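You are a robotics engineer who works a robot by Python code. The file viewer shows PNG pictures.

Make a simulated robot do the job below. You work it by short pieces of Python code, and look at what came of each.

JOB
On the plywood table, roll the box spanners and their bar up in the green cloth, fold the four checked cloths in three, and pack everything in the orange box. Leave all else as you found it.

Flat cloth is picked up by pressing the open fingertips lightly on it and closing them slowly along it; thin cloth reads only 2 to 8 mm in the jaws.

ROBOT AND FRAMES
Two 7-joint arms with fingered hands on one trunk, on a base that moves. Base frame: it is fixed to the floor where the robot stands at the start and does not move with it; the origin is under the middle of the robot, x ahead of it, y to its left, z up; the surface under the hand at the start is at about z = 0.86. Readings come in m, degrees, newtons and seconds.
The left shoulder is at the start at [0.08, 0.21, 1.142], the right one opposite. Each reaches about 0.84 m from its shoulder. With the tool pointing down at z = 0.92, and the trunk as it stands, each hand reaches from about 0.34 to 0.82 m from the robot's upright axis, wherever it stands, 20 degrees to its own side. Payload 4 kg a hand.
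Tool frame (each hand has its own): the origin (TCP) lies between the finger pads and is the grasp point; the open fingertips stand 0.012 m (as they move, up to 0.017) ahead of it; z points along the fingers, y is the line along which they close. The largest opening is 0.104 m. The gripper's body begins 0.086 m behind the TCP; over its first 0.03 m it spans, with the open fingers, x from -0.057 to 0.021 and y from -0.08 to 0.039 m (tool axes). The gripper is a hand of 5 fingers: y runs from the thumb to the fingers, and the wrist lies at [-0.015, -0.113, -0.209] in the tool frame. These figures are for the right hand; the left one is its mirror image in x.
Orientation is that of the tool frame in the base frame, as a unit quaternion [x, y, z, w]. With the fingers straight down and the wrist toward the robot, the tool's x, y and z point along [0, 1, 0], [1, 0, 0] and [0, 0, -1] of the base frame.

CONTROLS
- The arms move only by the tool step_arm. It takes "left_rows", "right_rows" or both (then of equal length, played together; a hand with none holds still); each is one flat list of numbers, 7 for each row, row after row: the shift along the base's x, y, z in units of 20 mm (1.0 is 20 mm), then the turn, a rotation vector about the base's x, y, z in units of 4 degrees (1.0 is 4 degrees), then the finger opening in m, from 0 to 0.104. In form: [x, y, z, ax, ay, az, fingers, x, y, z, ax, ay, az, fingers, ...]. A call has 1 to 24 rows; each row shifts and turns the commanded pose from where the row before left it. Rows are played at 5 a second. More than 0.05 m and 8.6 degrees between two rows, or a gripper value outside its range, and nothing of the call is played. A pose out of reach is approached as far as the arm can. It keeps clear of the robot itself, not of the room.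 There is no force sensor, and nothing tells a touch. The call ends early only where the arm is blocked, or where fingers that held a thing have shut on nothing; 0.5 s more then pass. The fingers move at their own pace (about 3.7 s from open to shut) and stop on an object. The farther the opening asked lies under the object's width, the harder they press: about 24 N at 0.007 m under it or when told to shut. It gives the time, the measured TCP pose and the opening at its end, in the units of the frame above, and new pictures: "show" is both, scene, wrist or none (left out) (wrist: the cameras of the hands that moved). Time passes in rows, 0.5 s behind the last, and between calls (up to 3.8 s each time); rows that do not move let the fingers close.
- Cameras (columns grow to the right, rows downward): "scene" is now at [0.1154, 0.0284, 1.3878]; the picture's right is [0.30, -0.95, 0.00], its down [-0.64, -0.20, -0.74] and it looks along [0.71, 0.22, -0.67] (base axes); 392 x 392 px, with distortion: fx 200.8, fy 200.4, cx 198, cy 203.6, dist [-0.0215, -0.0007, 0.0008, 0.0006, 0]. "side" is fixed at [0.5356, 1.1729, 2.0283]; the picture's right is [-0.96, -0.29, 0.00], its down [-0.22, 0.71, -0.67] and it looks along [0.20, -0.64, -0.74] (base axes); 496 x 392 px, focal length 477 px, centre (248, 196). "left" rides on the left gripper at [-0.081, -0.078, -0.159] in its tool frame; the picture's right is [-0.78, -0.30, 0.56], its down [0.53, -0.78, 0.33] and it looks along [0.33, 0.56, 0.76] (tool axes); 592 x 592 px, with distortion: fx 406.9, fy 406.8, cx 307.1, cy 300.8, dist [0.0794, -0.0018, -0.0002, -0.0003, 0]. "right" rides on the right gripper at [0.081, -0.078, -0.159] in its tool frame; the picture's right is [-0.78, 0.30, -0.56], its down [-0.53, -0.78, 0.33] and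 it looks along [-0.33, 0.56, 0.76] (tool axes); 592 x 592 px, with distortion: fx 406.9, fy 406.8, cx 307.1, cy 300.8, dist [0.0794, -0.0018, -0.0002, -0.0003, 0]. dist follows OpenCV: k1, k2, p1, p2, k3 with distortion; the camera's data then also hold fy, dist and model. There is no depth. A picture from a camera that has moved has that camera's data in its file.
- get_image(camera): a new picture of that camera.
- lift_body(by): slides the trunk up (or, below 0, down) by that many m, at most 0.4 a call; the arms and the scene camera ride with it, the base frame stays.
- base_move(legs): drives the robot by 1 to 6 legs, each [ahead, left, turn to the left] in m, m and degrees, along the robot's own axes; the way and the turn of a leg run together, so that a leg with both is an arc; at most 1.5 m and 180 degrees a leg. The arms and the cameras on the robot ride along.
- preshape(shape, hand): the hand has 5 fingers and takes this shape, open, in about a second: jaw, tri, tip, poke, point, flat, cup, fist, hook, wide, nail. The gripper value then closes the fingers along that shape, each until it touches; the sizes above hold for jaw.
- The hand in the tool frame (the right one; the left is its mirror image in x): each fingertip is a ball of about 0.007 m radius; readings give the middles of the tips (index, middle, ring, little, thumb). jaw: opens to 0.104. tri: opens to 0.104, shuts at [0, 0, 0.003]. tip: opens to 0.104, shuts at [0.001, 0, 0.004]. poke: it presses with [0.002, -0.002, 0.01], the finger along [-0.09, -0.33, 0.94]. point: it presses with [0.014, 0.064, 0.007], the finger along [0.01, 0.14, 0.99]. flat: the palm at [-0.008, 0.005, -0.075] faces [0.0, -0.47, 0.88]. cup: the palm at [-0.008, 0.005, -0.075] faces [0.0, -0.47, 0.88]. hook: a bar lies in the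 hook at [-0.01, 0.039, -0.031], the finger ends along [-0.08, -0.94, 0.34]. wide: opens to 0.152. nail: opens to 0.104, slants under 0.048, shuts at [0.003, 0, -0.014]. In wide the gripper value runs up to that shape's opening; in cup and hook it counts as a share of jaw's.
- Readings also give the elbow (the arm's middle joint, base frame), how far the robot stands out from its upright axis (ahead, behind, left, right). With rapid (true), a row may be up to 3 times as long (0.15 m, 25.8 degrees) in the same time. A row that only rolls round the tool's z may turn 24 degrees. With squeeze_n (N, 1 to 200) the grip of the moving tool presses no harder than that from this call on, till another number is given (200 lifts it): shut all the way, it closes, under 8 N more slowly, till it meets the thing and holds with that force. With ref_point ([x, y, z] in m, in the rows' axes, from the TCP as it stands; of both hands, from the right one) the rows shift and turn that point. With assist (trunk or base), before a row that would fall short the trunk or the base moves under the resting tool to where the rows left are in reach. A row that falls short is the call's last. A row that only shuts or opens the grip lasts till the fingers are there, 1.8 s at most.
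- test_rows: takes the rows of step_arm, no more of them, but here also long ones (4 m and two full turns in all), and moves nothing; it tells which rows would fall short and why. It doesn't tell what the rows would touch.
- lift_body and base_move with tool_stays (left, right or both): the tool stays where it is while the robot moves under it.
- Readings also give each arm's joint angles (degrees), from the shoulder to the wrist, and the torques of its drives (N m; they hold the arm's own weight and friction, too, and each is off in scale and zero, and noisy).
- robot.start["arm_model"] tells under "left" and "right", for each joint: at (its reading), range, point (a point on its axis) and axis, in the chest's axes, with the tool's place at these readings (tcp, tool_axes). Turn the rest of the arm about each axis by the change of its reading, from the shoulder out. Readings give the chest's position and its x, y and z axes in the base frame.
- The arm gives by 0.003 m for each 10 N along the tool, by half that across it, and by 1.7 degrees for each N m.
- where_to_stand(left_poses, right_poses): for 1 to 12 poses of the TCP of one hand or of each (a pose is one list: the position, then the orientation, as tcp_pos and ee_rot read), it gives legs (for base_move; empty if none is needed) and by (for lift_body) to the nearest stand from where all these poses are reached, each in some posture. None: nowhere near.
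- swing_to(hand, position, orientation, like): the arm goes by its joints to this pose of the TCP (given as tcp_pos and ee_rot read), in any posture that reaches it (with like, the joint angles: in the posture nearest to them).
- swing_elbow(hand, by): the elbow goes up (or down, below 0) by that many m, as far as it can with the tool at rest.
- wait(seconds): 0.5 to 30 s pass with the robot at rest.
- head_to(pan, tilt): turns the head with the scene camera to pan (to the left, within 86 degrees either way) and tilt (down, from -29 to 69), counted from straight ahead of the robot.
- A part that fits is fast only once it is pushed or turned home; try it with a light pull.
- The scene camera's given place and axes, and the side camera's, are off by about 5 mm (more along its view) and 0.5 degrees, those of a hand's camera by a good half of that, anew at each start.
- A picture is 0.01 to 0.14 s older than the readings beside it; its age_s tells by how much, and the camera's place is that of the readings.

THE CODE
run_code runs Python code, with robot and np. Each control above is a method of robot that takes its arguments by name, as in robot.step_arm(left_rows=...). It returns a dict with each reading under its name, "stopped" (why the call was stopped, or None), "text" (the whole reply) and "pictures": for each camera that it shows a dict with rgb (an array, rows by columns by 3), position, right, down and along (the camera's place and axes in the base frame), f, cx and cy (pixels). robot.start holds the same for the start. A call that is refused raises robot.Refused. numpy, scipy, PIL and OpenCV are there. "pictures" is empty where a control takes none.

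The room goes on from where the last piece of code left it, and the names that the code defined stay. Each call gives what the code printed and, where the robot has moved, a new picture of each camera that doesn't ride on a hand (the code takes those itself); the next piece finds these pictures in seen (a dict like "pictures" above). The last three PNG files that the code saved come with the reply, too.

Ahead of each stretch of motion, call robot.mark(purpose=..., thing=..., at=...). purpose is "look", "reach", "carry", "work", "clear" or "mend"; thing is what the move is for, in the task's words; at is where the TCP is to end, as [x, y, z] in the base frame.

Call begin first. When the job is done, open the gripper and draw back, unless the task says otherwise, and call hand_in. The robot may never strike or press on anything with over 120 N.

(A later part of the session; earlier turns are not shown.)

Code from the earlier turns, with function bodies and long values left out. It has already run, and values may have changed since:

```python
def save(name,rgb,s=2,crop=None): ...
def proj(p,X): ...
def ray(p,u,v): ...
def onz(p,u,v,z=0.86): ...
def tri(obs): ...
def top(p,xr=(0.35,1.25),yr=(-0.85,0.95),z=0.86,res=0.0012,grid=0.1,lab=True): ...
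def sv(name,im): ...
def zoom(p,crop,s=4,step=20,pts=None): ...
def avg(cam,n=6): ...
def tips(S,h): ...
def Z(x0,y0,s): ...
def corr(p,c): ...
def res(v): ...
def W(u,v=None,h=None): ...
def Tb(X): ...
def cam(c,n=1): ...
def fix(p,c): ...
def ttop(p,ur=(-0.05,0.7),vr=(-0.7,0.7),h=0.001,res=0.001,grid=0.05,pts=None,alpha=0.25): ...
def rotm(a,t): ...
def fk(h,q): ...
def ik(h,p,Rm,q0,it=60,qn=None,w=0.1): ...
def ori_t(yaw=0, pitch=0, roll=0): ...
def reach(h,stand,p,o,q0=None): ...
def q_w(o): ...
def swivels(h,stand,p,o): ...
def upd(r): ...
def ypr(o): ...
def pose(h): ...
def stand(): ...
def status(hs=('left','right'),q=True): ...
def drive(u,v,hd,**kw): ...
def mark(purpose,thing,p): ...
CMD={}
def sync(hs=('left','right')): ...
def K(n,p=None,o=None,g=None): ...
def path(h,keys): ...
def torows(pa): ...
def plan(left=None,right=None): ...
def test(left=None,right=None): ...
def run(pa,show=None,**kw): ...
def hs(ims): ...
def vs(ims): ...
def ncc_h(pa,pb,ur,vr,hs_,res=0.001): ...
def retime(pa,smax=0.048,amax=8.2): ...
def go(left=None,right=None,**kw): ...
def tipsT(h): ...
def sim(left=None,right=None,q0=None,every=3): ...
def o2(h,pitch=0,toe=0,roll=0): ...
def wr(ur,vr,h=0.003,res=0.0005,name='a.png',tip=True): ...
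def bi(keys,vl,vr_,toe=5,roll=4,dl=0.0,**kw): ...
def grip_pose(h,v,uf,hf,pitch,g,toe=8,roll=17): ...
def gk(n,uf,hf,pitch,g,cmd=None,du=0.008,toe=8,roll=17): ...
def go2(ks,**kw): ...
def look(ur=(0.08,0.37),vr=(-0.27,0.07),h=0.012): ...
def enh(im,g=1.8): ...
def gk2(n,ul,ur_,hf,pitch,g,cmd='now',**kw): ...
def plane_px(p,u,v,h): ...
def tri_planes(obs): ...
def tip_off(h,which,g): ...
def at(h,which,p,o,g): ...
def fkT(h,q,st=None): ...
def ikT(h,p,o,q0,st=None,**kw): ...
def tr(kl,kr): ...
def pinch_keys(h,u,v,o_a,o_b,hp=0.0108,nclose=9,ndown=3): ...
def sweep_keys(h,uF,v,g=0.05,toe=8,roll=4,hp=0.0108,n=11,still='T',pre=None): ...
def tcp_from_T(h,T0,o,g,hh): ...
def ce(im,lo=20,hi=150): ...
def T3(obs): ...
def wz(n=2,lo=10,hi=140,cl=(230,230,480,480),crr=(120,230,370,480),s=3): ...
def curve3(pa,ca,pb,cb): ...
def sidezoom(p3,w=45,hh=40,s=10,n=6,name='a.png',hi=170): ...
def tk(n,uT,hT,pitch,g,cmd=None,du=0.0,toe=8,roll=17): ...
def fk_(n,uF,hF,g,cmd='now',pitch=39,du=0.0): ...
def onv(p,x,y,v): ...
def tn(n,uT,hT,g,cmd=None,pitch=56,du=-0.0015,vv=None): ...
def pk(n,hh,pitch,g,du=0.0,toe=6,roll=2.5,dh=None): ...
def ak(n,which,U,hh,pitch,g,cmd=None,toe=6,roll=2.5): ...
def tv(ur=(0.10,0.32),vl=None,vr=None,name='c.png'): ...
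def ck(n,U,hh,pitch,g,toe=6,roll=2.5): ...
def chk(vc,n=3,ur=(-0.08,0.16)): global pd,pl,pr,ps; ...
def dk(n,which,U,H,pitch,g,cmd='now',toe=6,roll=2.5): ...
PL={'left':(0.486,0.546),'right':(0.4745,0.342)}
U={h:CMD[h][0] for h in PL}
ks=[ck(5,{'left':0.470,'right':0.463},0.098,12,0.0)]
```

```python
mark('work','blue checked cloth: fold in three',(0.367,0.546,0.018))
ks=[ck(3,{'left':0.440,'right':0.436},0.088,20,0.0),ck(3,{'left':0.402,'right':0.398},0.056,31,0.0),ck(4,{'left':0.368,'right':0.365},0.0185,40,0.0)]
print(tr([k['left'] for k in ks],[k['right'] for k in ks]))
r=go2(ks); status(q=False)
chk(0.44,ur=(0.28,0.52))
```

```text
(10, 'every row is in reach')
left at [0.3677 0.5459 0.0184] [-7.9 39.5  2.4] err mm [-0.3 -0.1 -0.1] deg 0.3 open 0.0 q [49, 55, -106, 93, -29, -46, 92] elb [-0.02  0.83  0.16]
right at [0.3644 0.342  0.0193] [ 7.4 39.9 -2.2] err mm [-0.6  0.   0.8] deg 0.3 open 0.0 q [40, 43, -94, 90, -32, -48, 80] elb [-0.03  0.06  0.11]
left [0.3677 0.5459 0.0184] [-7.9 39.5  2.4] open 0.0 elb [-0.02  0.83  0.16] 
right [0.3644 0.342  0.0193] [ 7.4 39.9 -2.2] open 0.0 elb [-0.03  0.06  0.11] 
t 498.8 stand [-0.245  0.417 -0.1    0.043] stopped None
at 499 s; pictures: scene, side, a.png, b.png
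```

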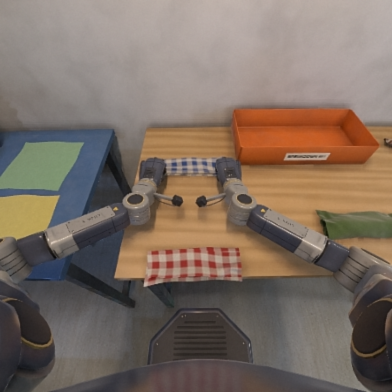

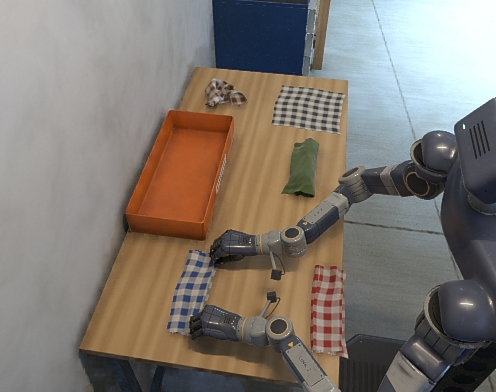

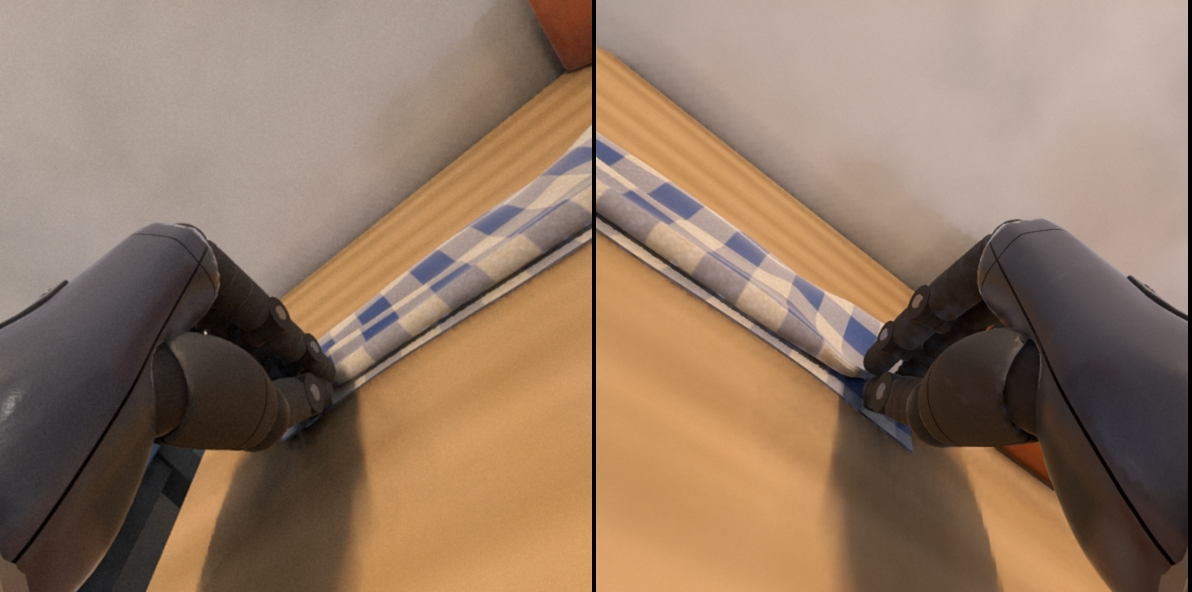

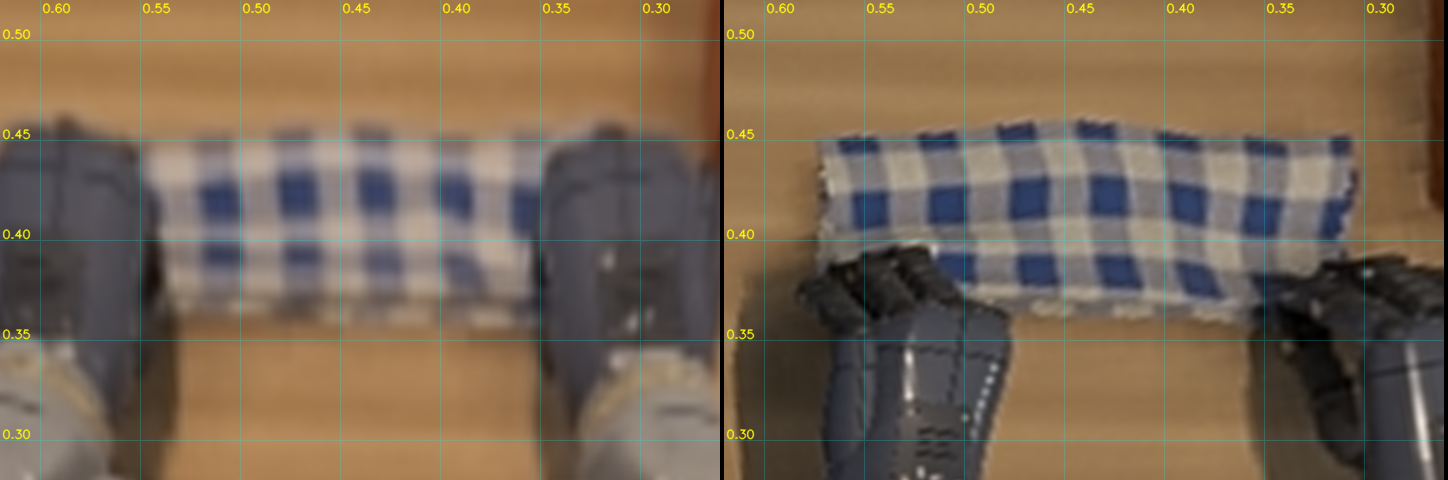

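```python
print(tipsT('left').round(4),tipsT('right').round(4))
mark('carry','blue checked cloth: slide the folded strip toward the table edge',(0.30,0.545,0.015))
ks=[ck(2,{'left':0.368,'right':0.365},0.0150,38,0.0),ck(6,{'left':0.300,'right':0.299},0.0150,38,0.0)]
print(tr([k['left'] for k in ks],[k['right'] for k in ks]))
r=go2(ks); status(q=False)
chk(0.44,ur=(0.22,0.46)); print(tipsT('left').round(4),tipsT('right').round(4))
```

```text
[[0.3704 0.5405 0.0151]
 [0.3733 0.5569 0.0171]
 [0.3695 0.5726 0.0186]
 [0.3658 0.5891 0.0301]
 [0.3654 0.5472 0.0124]] [[0.3713 0.3503 0.0192]
 [0.371  0.3318 0.0176]
 [0.3669 0.3137 0.02  ]
 [0.3624 0.2987 0.0309]
 [0.3609 0.3418 0.0114]]
(8, 'every row is in reach')
left at [0.2999 0.546  0.0165] [-7.7 37.8  2. ] err mm [-0.1 -0.   1.5] deg 0.2 open 0.0 q [58, 54, -116, 105, -31, -53, 90] elb [-0.05  0.85  0.15]
right at [0.299  0.3424 0.0183] [ 7.3 38.3 -1.9] err mm [0.  0.4 3.3] deg 0.6 open 0.0 q [52, 38, -105, 103, -34, -53, 76] elb [-0.07  0.05  0.09]
left [0.2999 0.546  0.0165] [-7.7 37.8  2. ] open 0.0 elb [-0.05  0.85  0.15] 
right [0.299  0.3424 0.0183] [ 7.3 38.3 -1.9] open 0.0 elb [-0.07  0.05  0.09] 
t 500.7 stand [-0.245  0.417 -0.1    0.042] stopped None
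[[0.3031 0.5411 0.0145]
 [0.3068 0.5577 0.0146]
 [0.3018 0.5727 0.0166]
 [0.2984 0.5892 0.0282]
 [0.298  0.5473 0.0109]] [[0.3059 0.3507 0.018 ]
 [0.3058 0.3315 0.015 ]
 [0.3015 0.3141 0.0189]
 [0.2974 0.2991 0.0299]
 [0.2964 0.342  0.0106]]
at 501 s; pictures: scene, side, a.png, b.png
```

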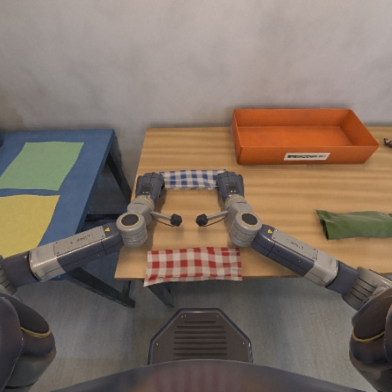

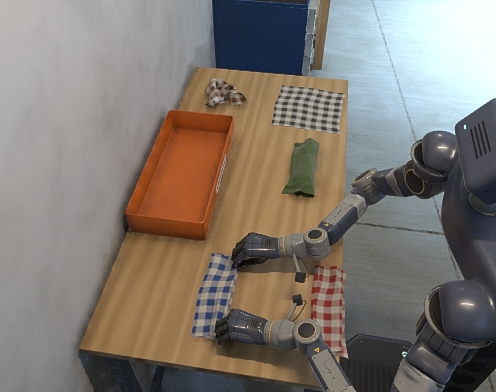

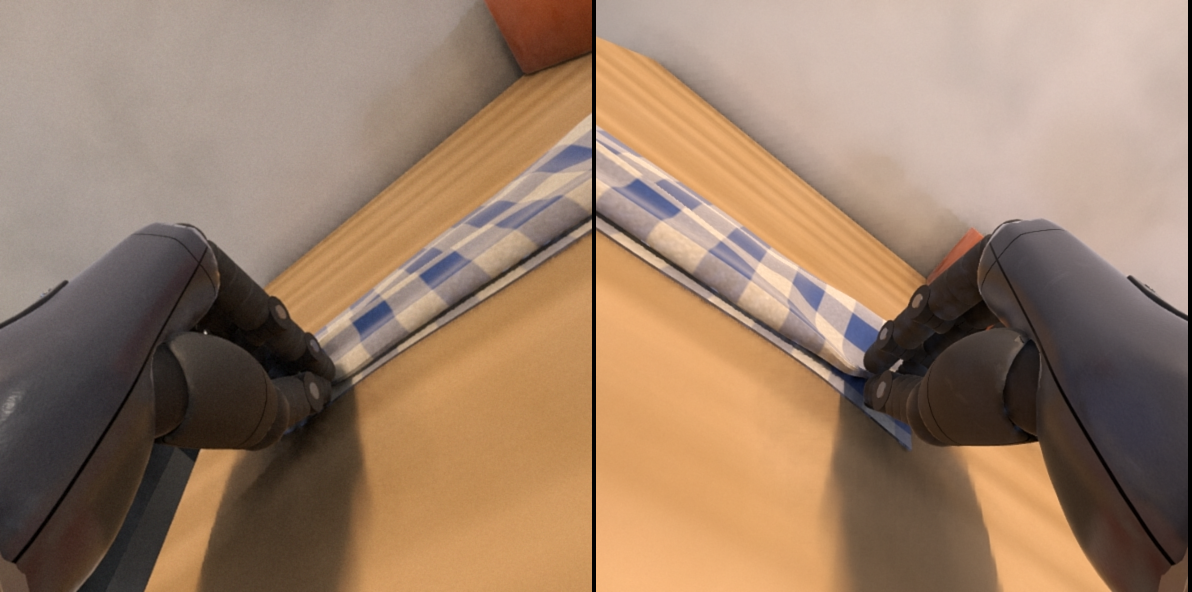

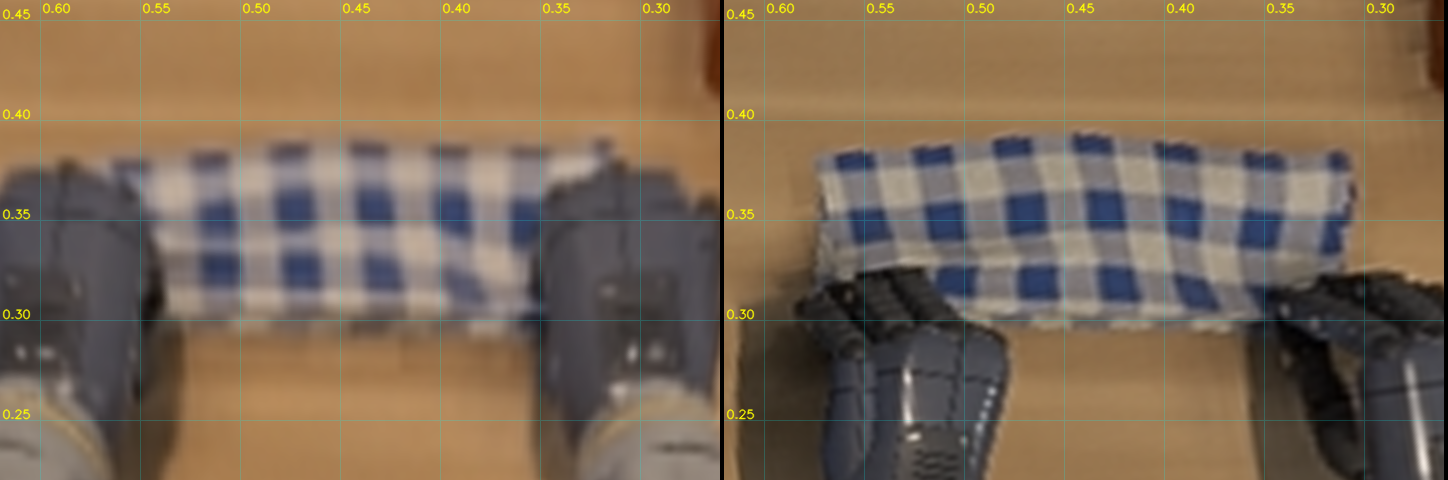

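```python
mark('carry','blue checked cloth: slide the folded strip toward the table edge',(0.16,0.545,0.017))
r=go2([ck(1,{'left':0.298,'right':0.297},{'left':0.0155,'right':0.0168},38,0.0)])
r=drive(-0.385,0.417,-0.1); status(q=False)
chk(0.44,ur=(-0.04,0.30)); print(tipsT('left').round(4),tipsT('right').round(4))
```

```text
left at [0.2977 0.5457 0.0166] [-7.8 37.7  2. ] err mm [-0.3 -0.3  1.1] deg 0.4 open 0.0 q [59, 54, -116, 106, -31, -53, 90] elb [-0.05  0.85  0.15]
right at [0.2968 0.342  0.0185] [ 7.3 38.1 -1.9] err mm [-0.2 -0.   1.7] deg 0.5 open 0.0 q [52, 38, -106, 103, -34, -54, 76] elb [-0.07  0.05  0.09]
left [0.1598 0.5465 0.016 ] [-7.8 37.6  2. ] open 0.0 elb [-0.19  0.85  0.15] 
right [0.1585 0.3429 0.018 ] [ 7.3 38.  -1.8] open 0.0 elb [-0.21  0.05  0.09] 
t 503.0 stand [-0.388  0.42  -0.2    0.042] stopped None
[[0.1643 0.5405 0.0148]
 [0.1678 0.5581 0.0146]
 [0.1618 0.5732 0.0161]
 [0.1585 0.5897 0.0277]
 [0.1587 0.5471 0.0108]] [[0.1663 0.3503 0.0176]
 [0.1652 0.3319 0.0146]
 [0.161  0.3146 0.0186]
 [0.1569 0.2995 0.0296]
 [0.1564 0.3422 0.0106]]
at 503 s; pictures: scene, side, a.png, b.png
```

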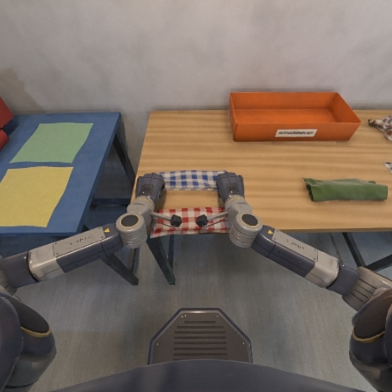

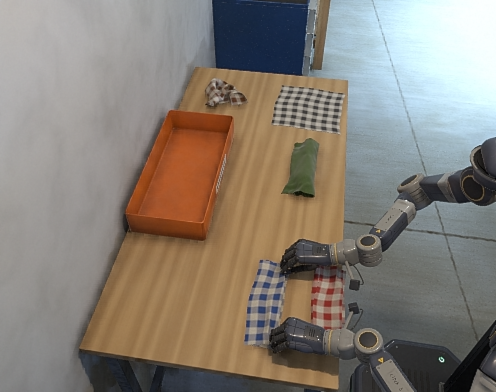

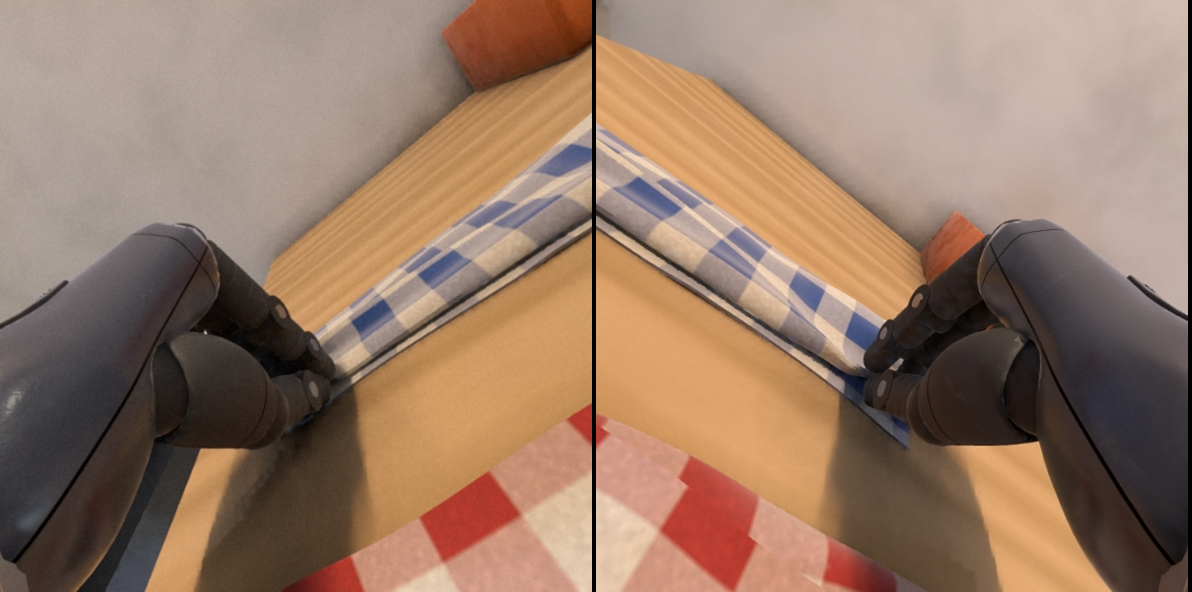

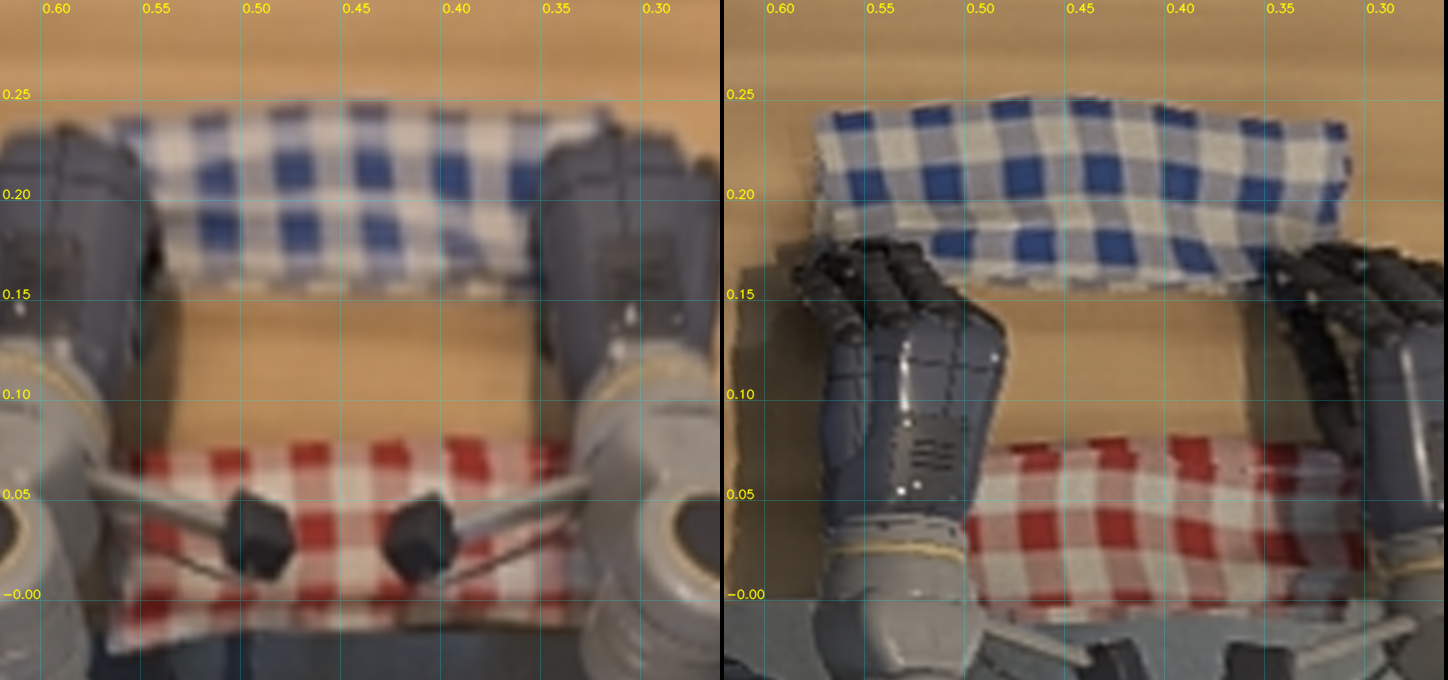

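```python
sync(); CMD['left'][6]=0; CMD['right'][6]=0
mark('clear','blue checked cloth',(0.14,0.546,0.07))
ks=[ck(1,{'left':0.160,'right':0.1585},0.022,37,0.0),dk(3,'T',{'left':0.148,'right':0.146},0.016,33,0.018,cmd=None),ck(3,0.142,0.065,24,0.028)]
r=go2(ks,squeeze_n=10)
PL={'left':(0.29,0.522),'right':(0.29,0.318)}
mark('reach','black checked cloth: far third line',(0.18,-0.333,0.09))
ks=[ck(6,0.285,0.09,2,0.028)]
r=go2(ks)
ps=cam('scene',3); pd=cam('side',3)
r=drive(-0.50,-0.435,0); sync(); CMD['left'][6]=0.028; CMD['right'][6]=0.028; status()
PL={'left':(0.194,-0.333),'right':(0.186,-0.537)}
pl,pr=wz(n=1,lo=10,hi=220); tv((0.09,0.31))
pd=cam('side',3); sv('a.png',ttop(pd,(-0.05,0.3),(0.25,0.62),0.004,0.0005,0.05,alpha=0.2))
```

```text
left at [0.1419 0.5459 0.065 ] [-6.3 24.   0.2] err mm [-0.1 -0.1  0. ] deg 0.3 open 0.0262 q [53, 68, -104, 115, 5, -63, 76] elb [-0.15  0.86  0.22]
right at [0.1416 0.3425 0.0658] [ 6.5 23.9 -0.3] err mm [-0.4  0.5  0.8] deg 0.2 open 0.0272 q [43, 48, -90, 112, -1, -71, 60] elb [-0.16  0.04  0.13]
left at [0.285  0.5217 0.0893] [-5.8  2.  -2.4] err mm [ 0.  -0.3 -0.7] deg 0.2 open 0.0262 q [26, 84, -87, 68, 59, -58, 44] elb [-0.05  0.77  0.29]
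right at [0.2847 0.3176 0.0899] [6.1 2.1 2.4] err mm [-0.3 -0.4 -0.1] deg 0.1 open 0.0272 q [22, 72, -68, 67, 45, -68, 35] elb [-0.05  0.09  0.23]
left [ 0.1638 -0.3353  0.089 ] [-7.1  2.  -2.5] open 0.0262 elb [-0.16 -0.08  0.29] ('q', [25.6, 84.1, -87.4, 67.6, 59.4, -58.2, 44.1], 'tq', [0.17, 15.21, 5.26, 1.74, -0.46, 0.74, 0.0])
right [ 0.1586 -0.5396  0.09  ] [4.7 2.1 2.3] open 0.0272 elb [-0.19 -0.77  0.23] ('q', [21.8, 72.2, -68.0, 66.9, 44.8, -67.7, 35.1], 'tq', [-0.47, 14.91, 5.75, 3.42, -0.7, 0.72, -0.06])
t 511.8 stand [-0.512 -0.424 -1.7    0.042] stopped None
at 512 s; pictures: scene, side, b.png, c.png, a.png
```

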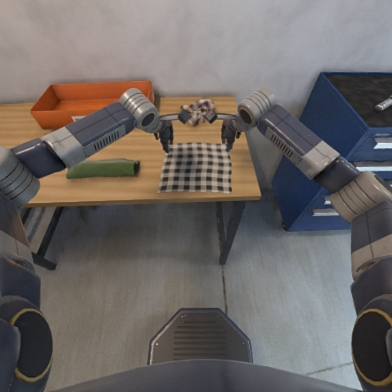

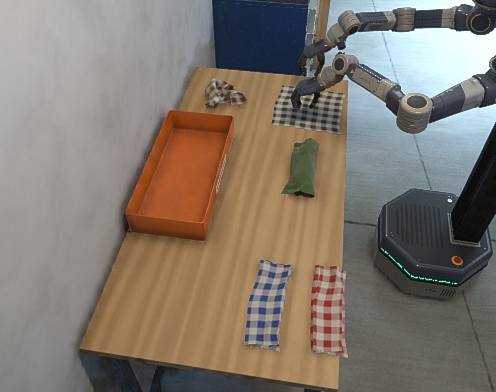

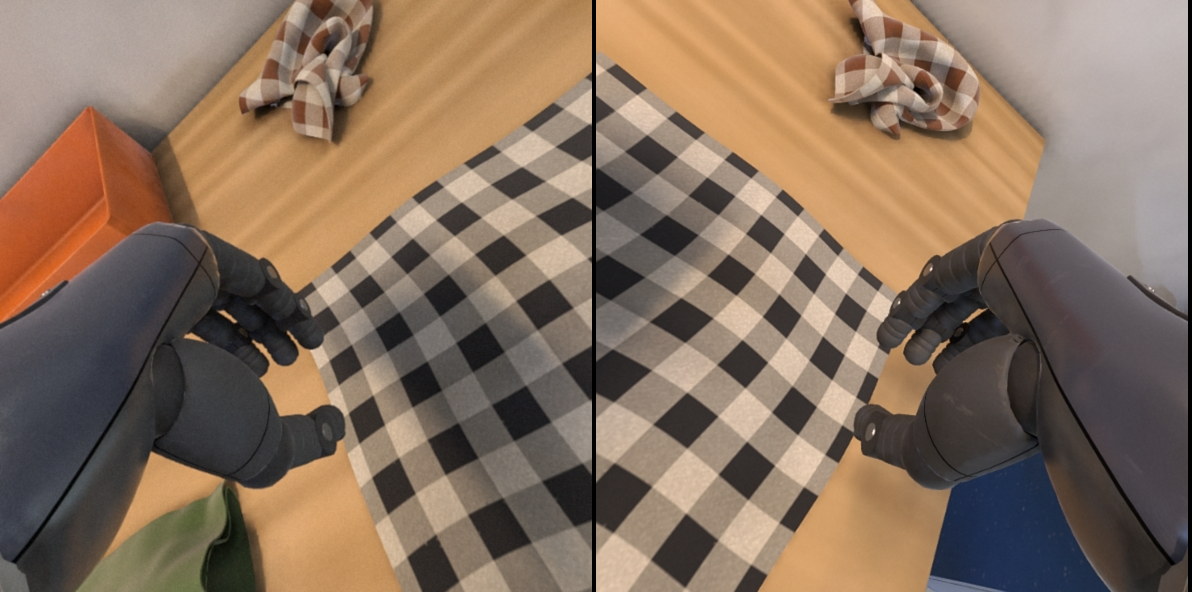

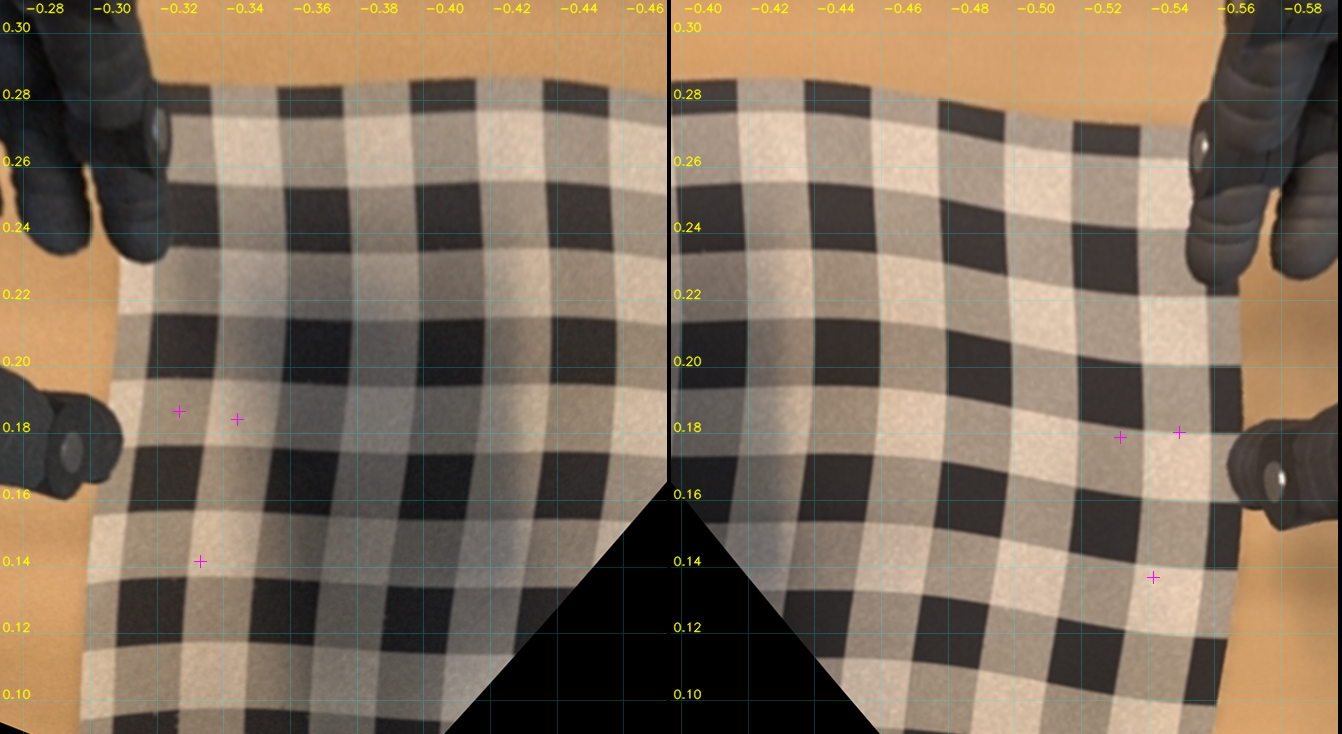

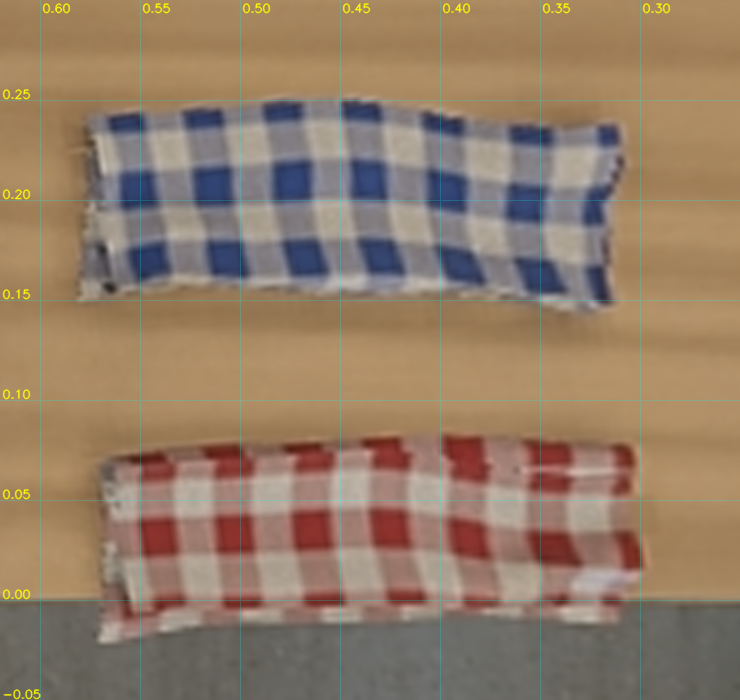

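```python
PL={'left':(0.199,-0.334),'right':(0.185,-0.539)}
UF={'left':0.2215,'right':0.207}
mark('reach','black checked cloth: far third line',(0.2,-0.334,0.013))
ks=[ak(4,'F',UF,0.024,1.5,0.028,cmd='now'),ak(3,'F',UF,0.0130,1.5,0.028,cmd='now')]
print(tr([k['left'] for k in ks],[k['right'] for k in ks]))
r=go2(ks,squeeze_n=4); status(q=False)
pl,pr=wz(n=1,lo=10,hi=220,cl=(200,230,450,500),crr=(142,230,392,500)); tv((0.09,0.31))
print(tipsT('left').round(4),tipsT('right').round(4))
```

```text
(7, 'every row is in reach')
left at [ 0.2006 -0.3347  0.0143] [-6.2  1.3 -2.2] err mm [ 0.1 -0.7  1.3] deg 0.2 open 0.0265 q [18, 77, -89, 51, 58, -49, 39] elb [-0.15 -0.11  0.26]
right at [ 0.1859 -0.5399  0.0143] [6.1 1.6 2.4] err mm [-0.1 -0.9  1.3] deg 0.1 open 0.0272 q [17, 67, -68, 54, 43, -56, 29] elb [-0.19 -0.74  0.2 ]
left [ 0.2006 -0.3347  0.0143] [-6.2  1.3 -2.2] open 0.0265 elb [-0.15 -0.11  0.26] 
right [ 0.1859 -0.5399  0.0143] [6.1 1.6 2.4] open 0.0272 elb [-0.19 -0.74  0.2 ] 
t 513.3 stand [-0.512 -0.425 -1.7    0.042] stopped None
[[ 0.2211 -0.3431  0.0105]
 [ 0.2232 -0.326   0.0104]
 [ 0.2259 -0.3106  0.0139]
 [ 0.2285 -0.2946  0.025 ]
 [ 0.1783 -0.3327  0.0105]] [[ 0.206  -0.5317  0.0113]
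 [ 0.2078 -0.5493  0.0103]
 [ 0.2098 -0.5655  0.0136]
 [ 0.2131 -0.5809  0.0248]
 [ 0.164  -0.5424  0.0103]]
at 513 s; pictures: scene, side, a.png, b.png, c.png
```

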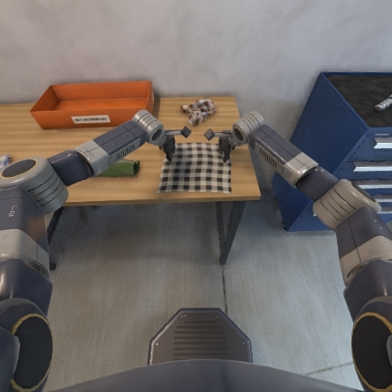

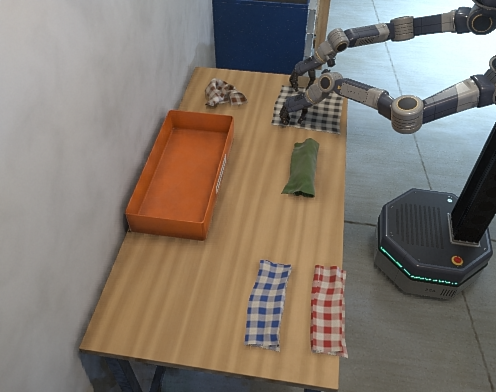

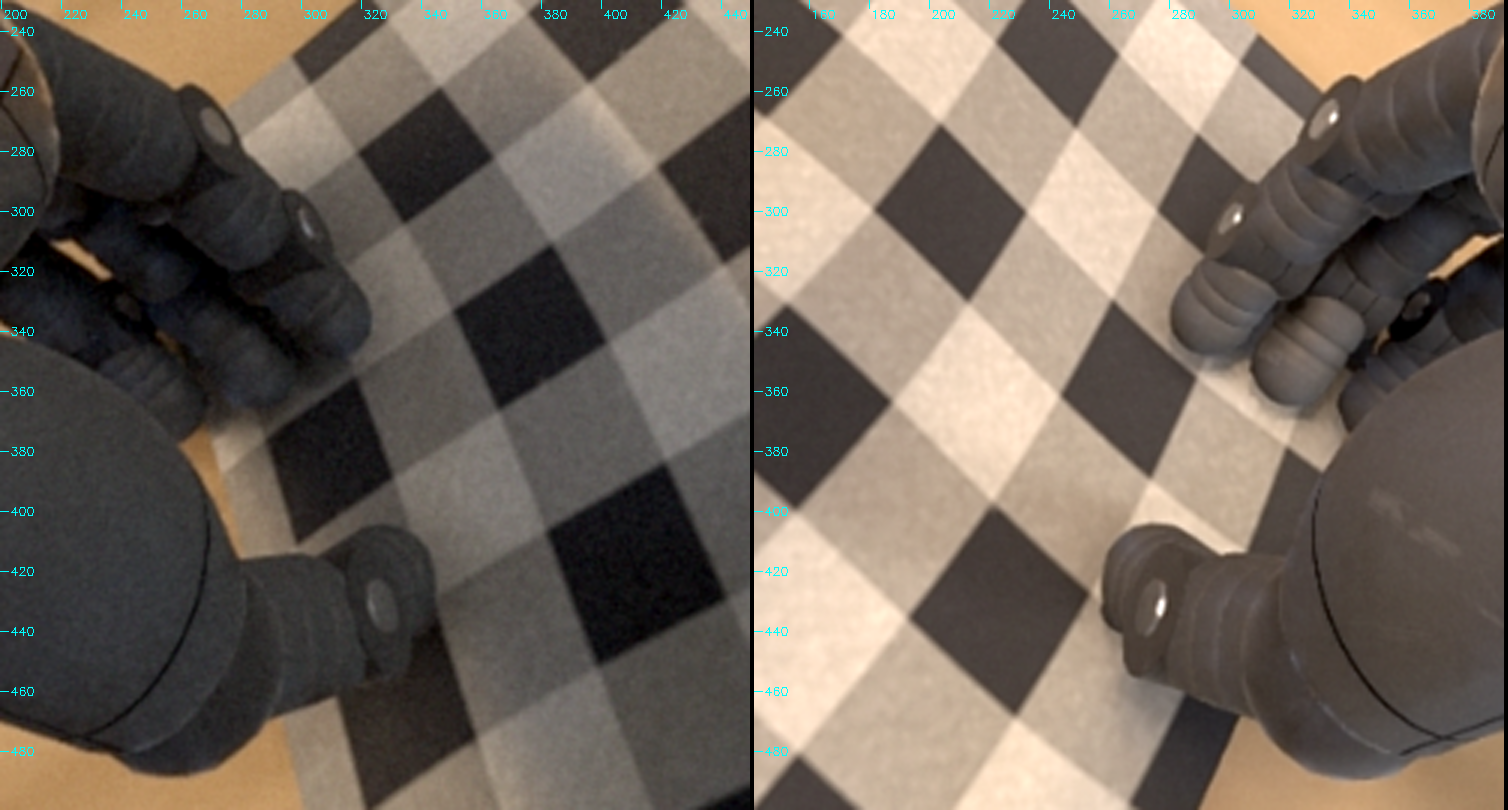

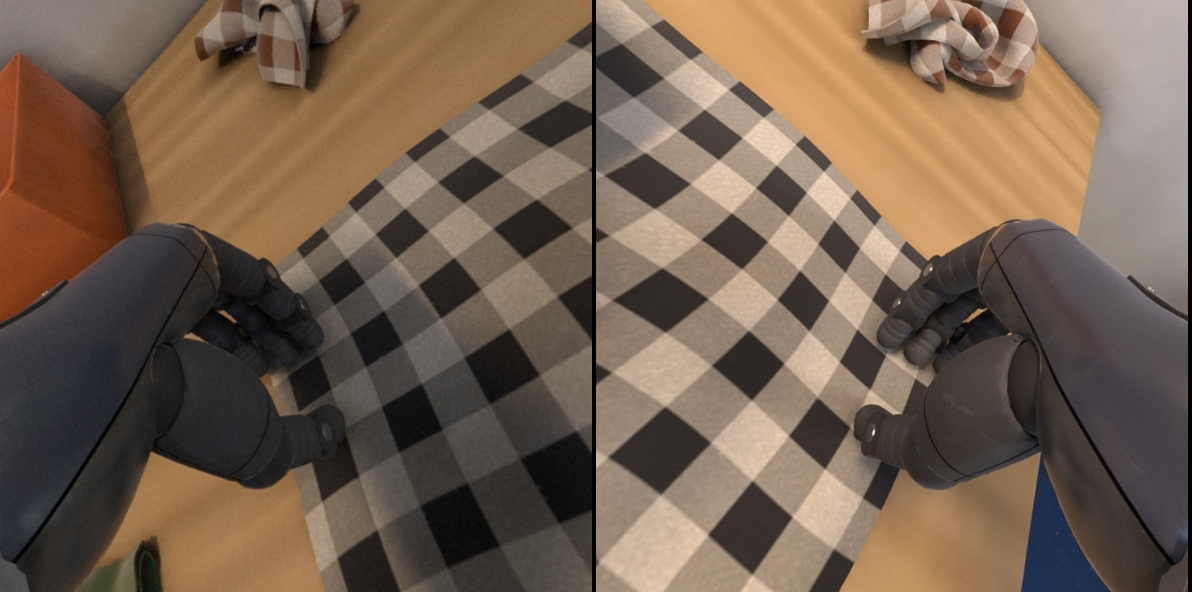

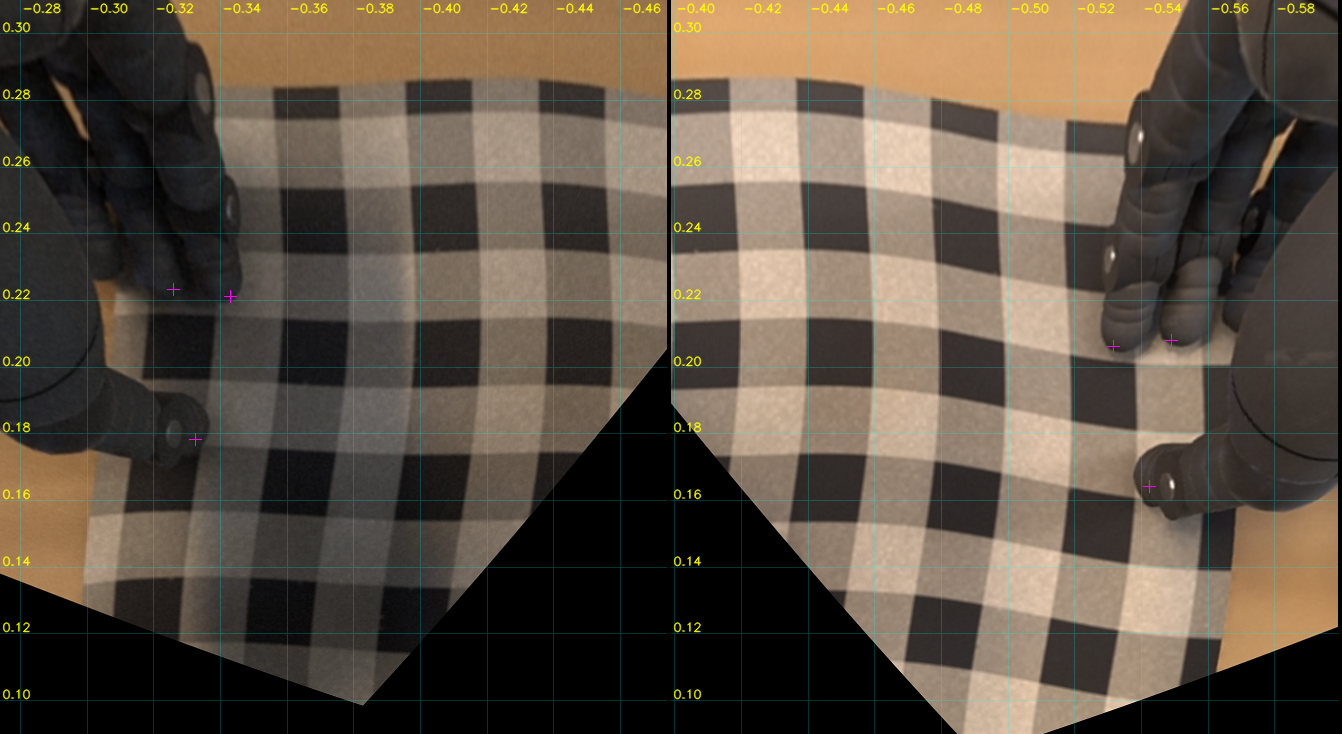

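```python
mark('reach','black checked cloth: pinch the far third line',(0.2,-0.334,0.013))
U={h:CMD[h][0] for h in PL}
r=go2([ck(11,U,0.0129,2,0.0)],squeeze_n=4); status(q=False)
pl,pr=wz(n=1,lo=10,hi=220,cl=(200,230,450,500),crr=(142,230,392,500)); tv((0.09,0.31))
if r['left_opening']<0.006 and r['right_opening']<0.006:
    mark('work','black checked cloth: lift the fold line',(0.195,-0.334,0.04))
    r=go2([ck(3,U,0.0132,2,0.0),ck(4,{h:U[h]-0.004 for h in U},0.040,3,0.0)],squeeze_n=14); status(q=False)
    pl,pr=wz(n=1,lo=10,hi=220,cl=(200,230,450,500),crr=(142,230,392,500))
```

```text
left at [ 0.1999 -0.3354  0.0156] [-6.2  2.1 -2.3] err mm [-0.6 -1.4  2.7] deg 0.2 open 0.0 q [19, 77, -89, 52, 57, -48, 40] elb [-0.15 -0.11  0.26]
right at [ 0.1855 -0.5392  0.0154] [6.1 1.8 2.4] err mm [-0.5 -0.2  2.5] deg 0.3 open 0.0 q [17, 67, -68, 53, 43, -56, 29] elb [-0.18 -0.74  0.2 ]
left [ 0.1999 -0.3354  0.0156] [-6.2  2.1 -2.3] open 0.0 elb [-0.15 -0.11  0.26] 
right [ 0.1855 -0.5392  0.0154] [6.1 1.8 2.4] open 0.0 elb [-0.18 -0.74  0.2 ] 
t 517.1 stand [-0.512 -0.425 -1.7    0.042] stopped None
left at [ 0.1956 -0.3352  0.041 ] [-6.2  2.9 -2.3] err mm [-0.9 -1.2  1. ] deg 0.3 open 0.0 q [21, 79, -88, 56, 57, -51, 41] elb [-0.15 -0.1   0.27]
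right at [ 0.1813 -0.5397  0.04  ] [6.2 2.9 2.4] err mm [-0.7 -0.7  0. ] deg 0.3 open 0.0 q [19, 69, -69, 58, 44, -58, 31] elb [-0.19 -0.75  0.21]
left [ 0.1956 -0.3352  0.041 ] [-6.2  2.9 -2.3] open 0.0 elb [-0.15 -0.1   0.27] 
right [ 0.1813 -0.5397  0.04  ] [6.2 2.9 2.4] open 0.0 elb [-0.19 -0.75  0.21] 
t 519.5 stand [-0.512 -0.425 -1.7    0.041] stopped None
at 520 s; pictures: scene, side, c.png, a.png, b.png
```

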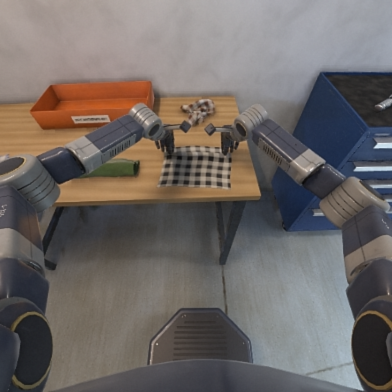

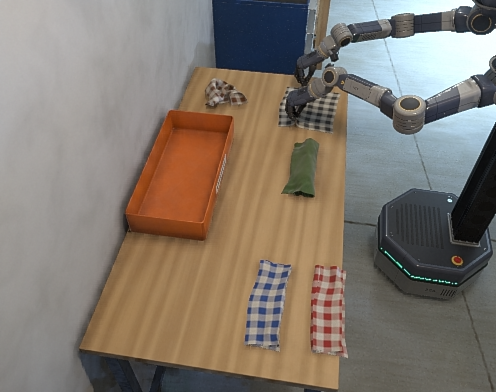

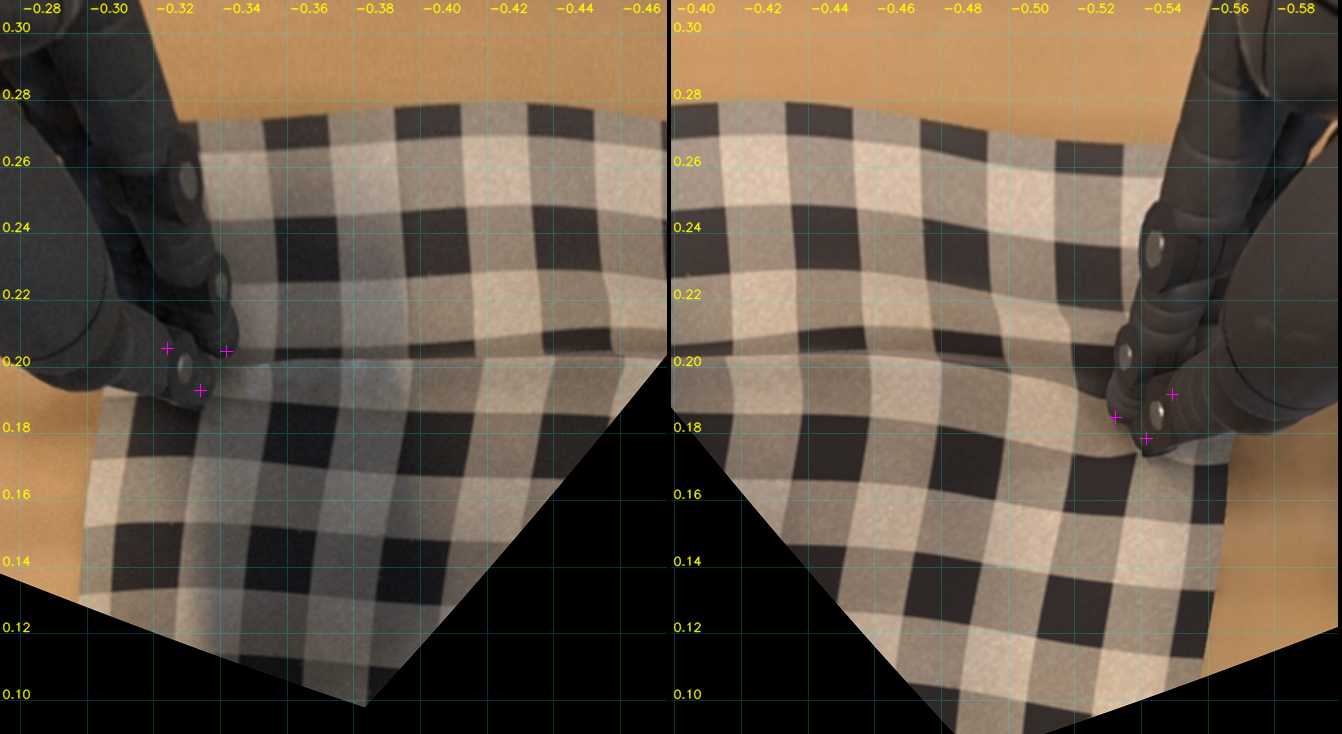

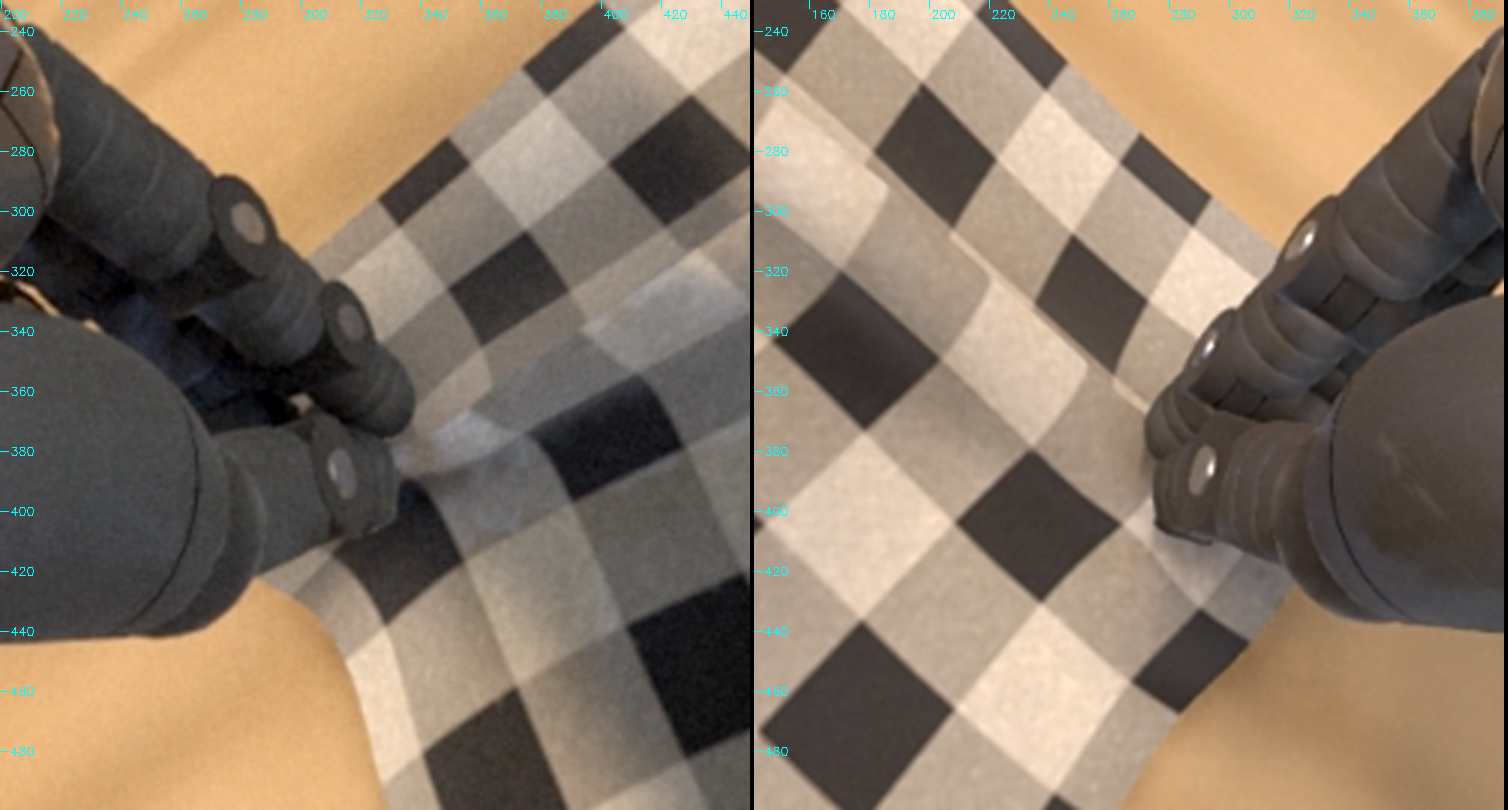

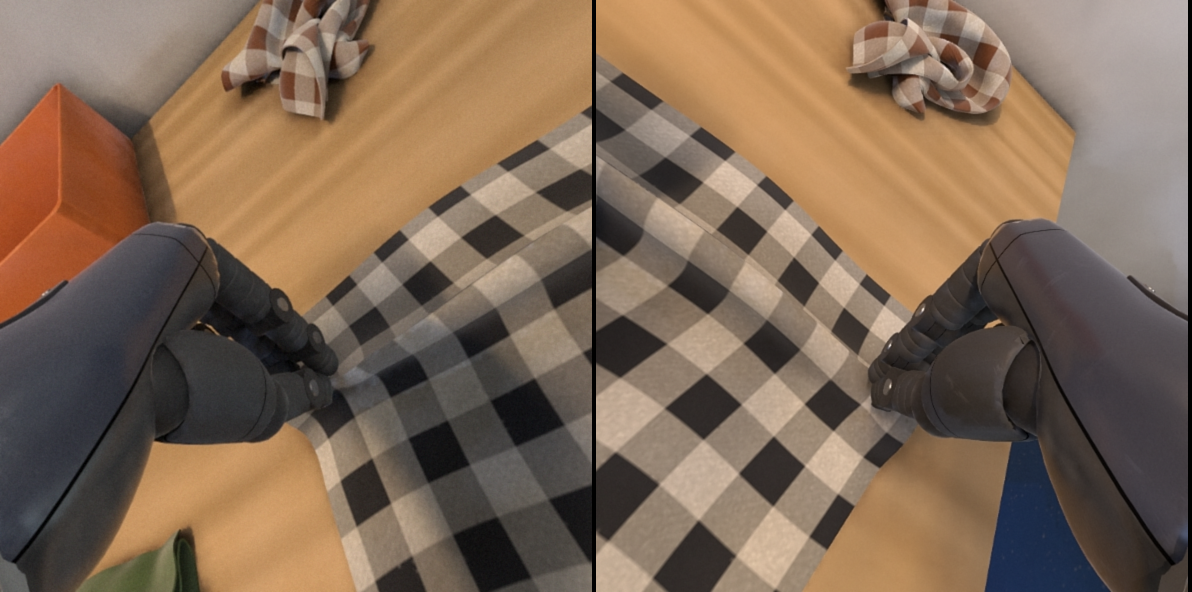

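```python
mark('work','black checked cloth: fold in three',(0.185,-0.334,0.098))
ks=[ck(5,{'left':0.185,'right':0.174},0.098,12,0.0)]
r=go2(ks); status(q=False)
chk(-0.435,ur=(-0.02,0.26))
```

```text
left at [ 0.1837 -0.3351  0.0994] [-6.2 11.9 -1.2] err mm [-1.3 -1.1  1.4] deg 0.1 open 0.0 q [27, 83, -89, 71, 47, -52, 53] elb [-0.17 -0.07  0.29]
right at [ 0.1737 -0.5396  0.0983] [ 6.3 11.9  1.3] err mm [-0.3 -0.6  0.3] deg 0.2 open 0.0 q [24, 69, -69, 72, 36, -60, 38] elb [-0.2  -0.77  0.21]
left [ 0.1837 -0.3351  0.0994] [-6.2 11.9 -1.2] open 0.0 elb [-0.17 -0.07  0.29] 
right [ 0.1737 -0.5396  0.0983] [ 6.3 11.9  1.3] open 0.0 elb [-0.2  -0.77  0.21] 
t 520.9 stand [-0.512 -0.425 -1.7    0.041] stopped None
at 521 s; pictures: scene, side, a.png, b.png
```

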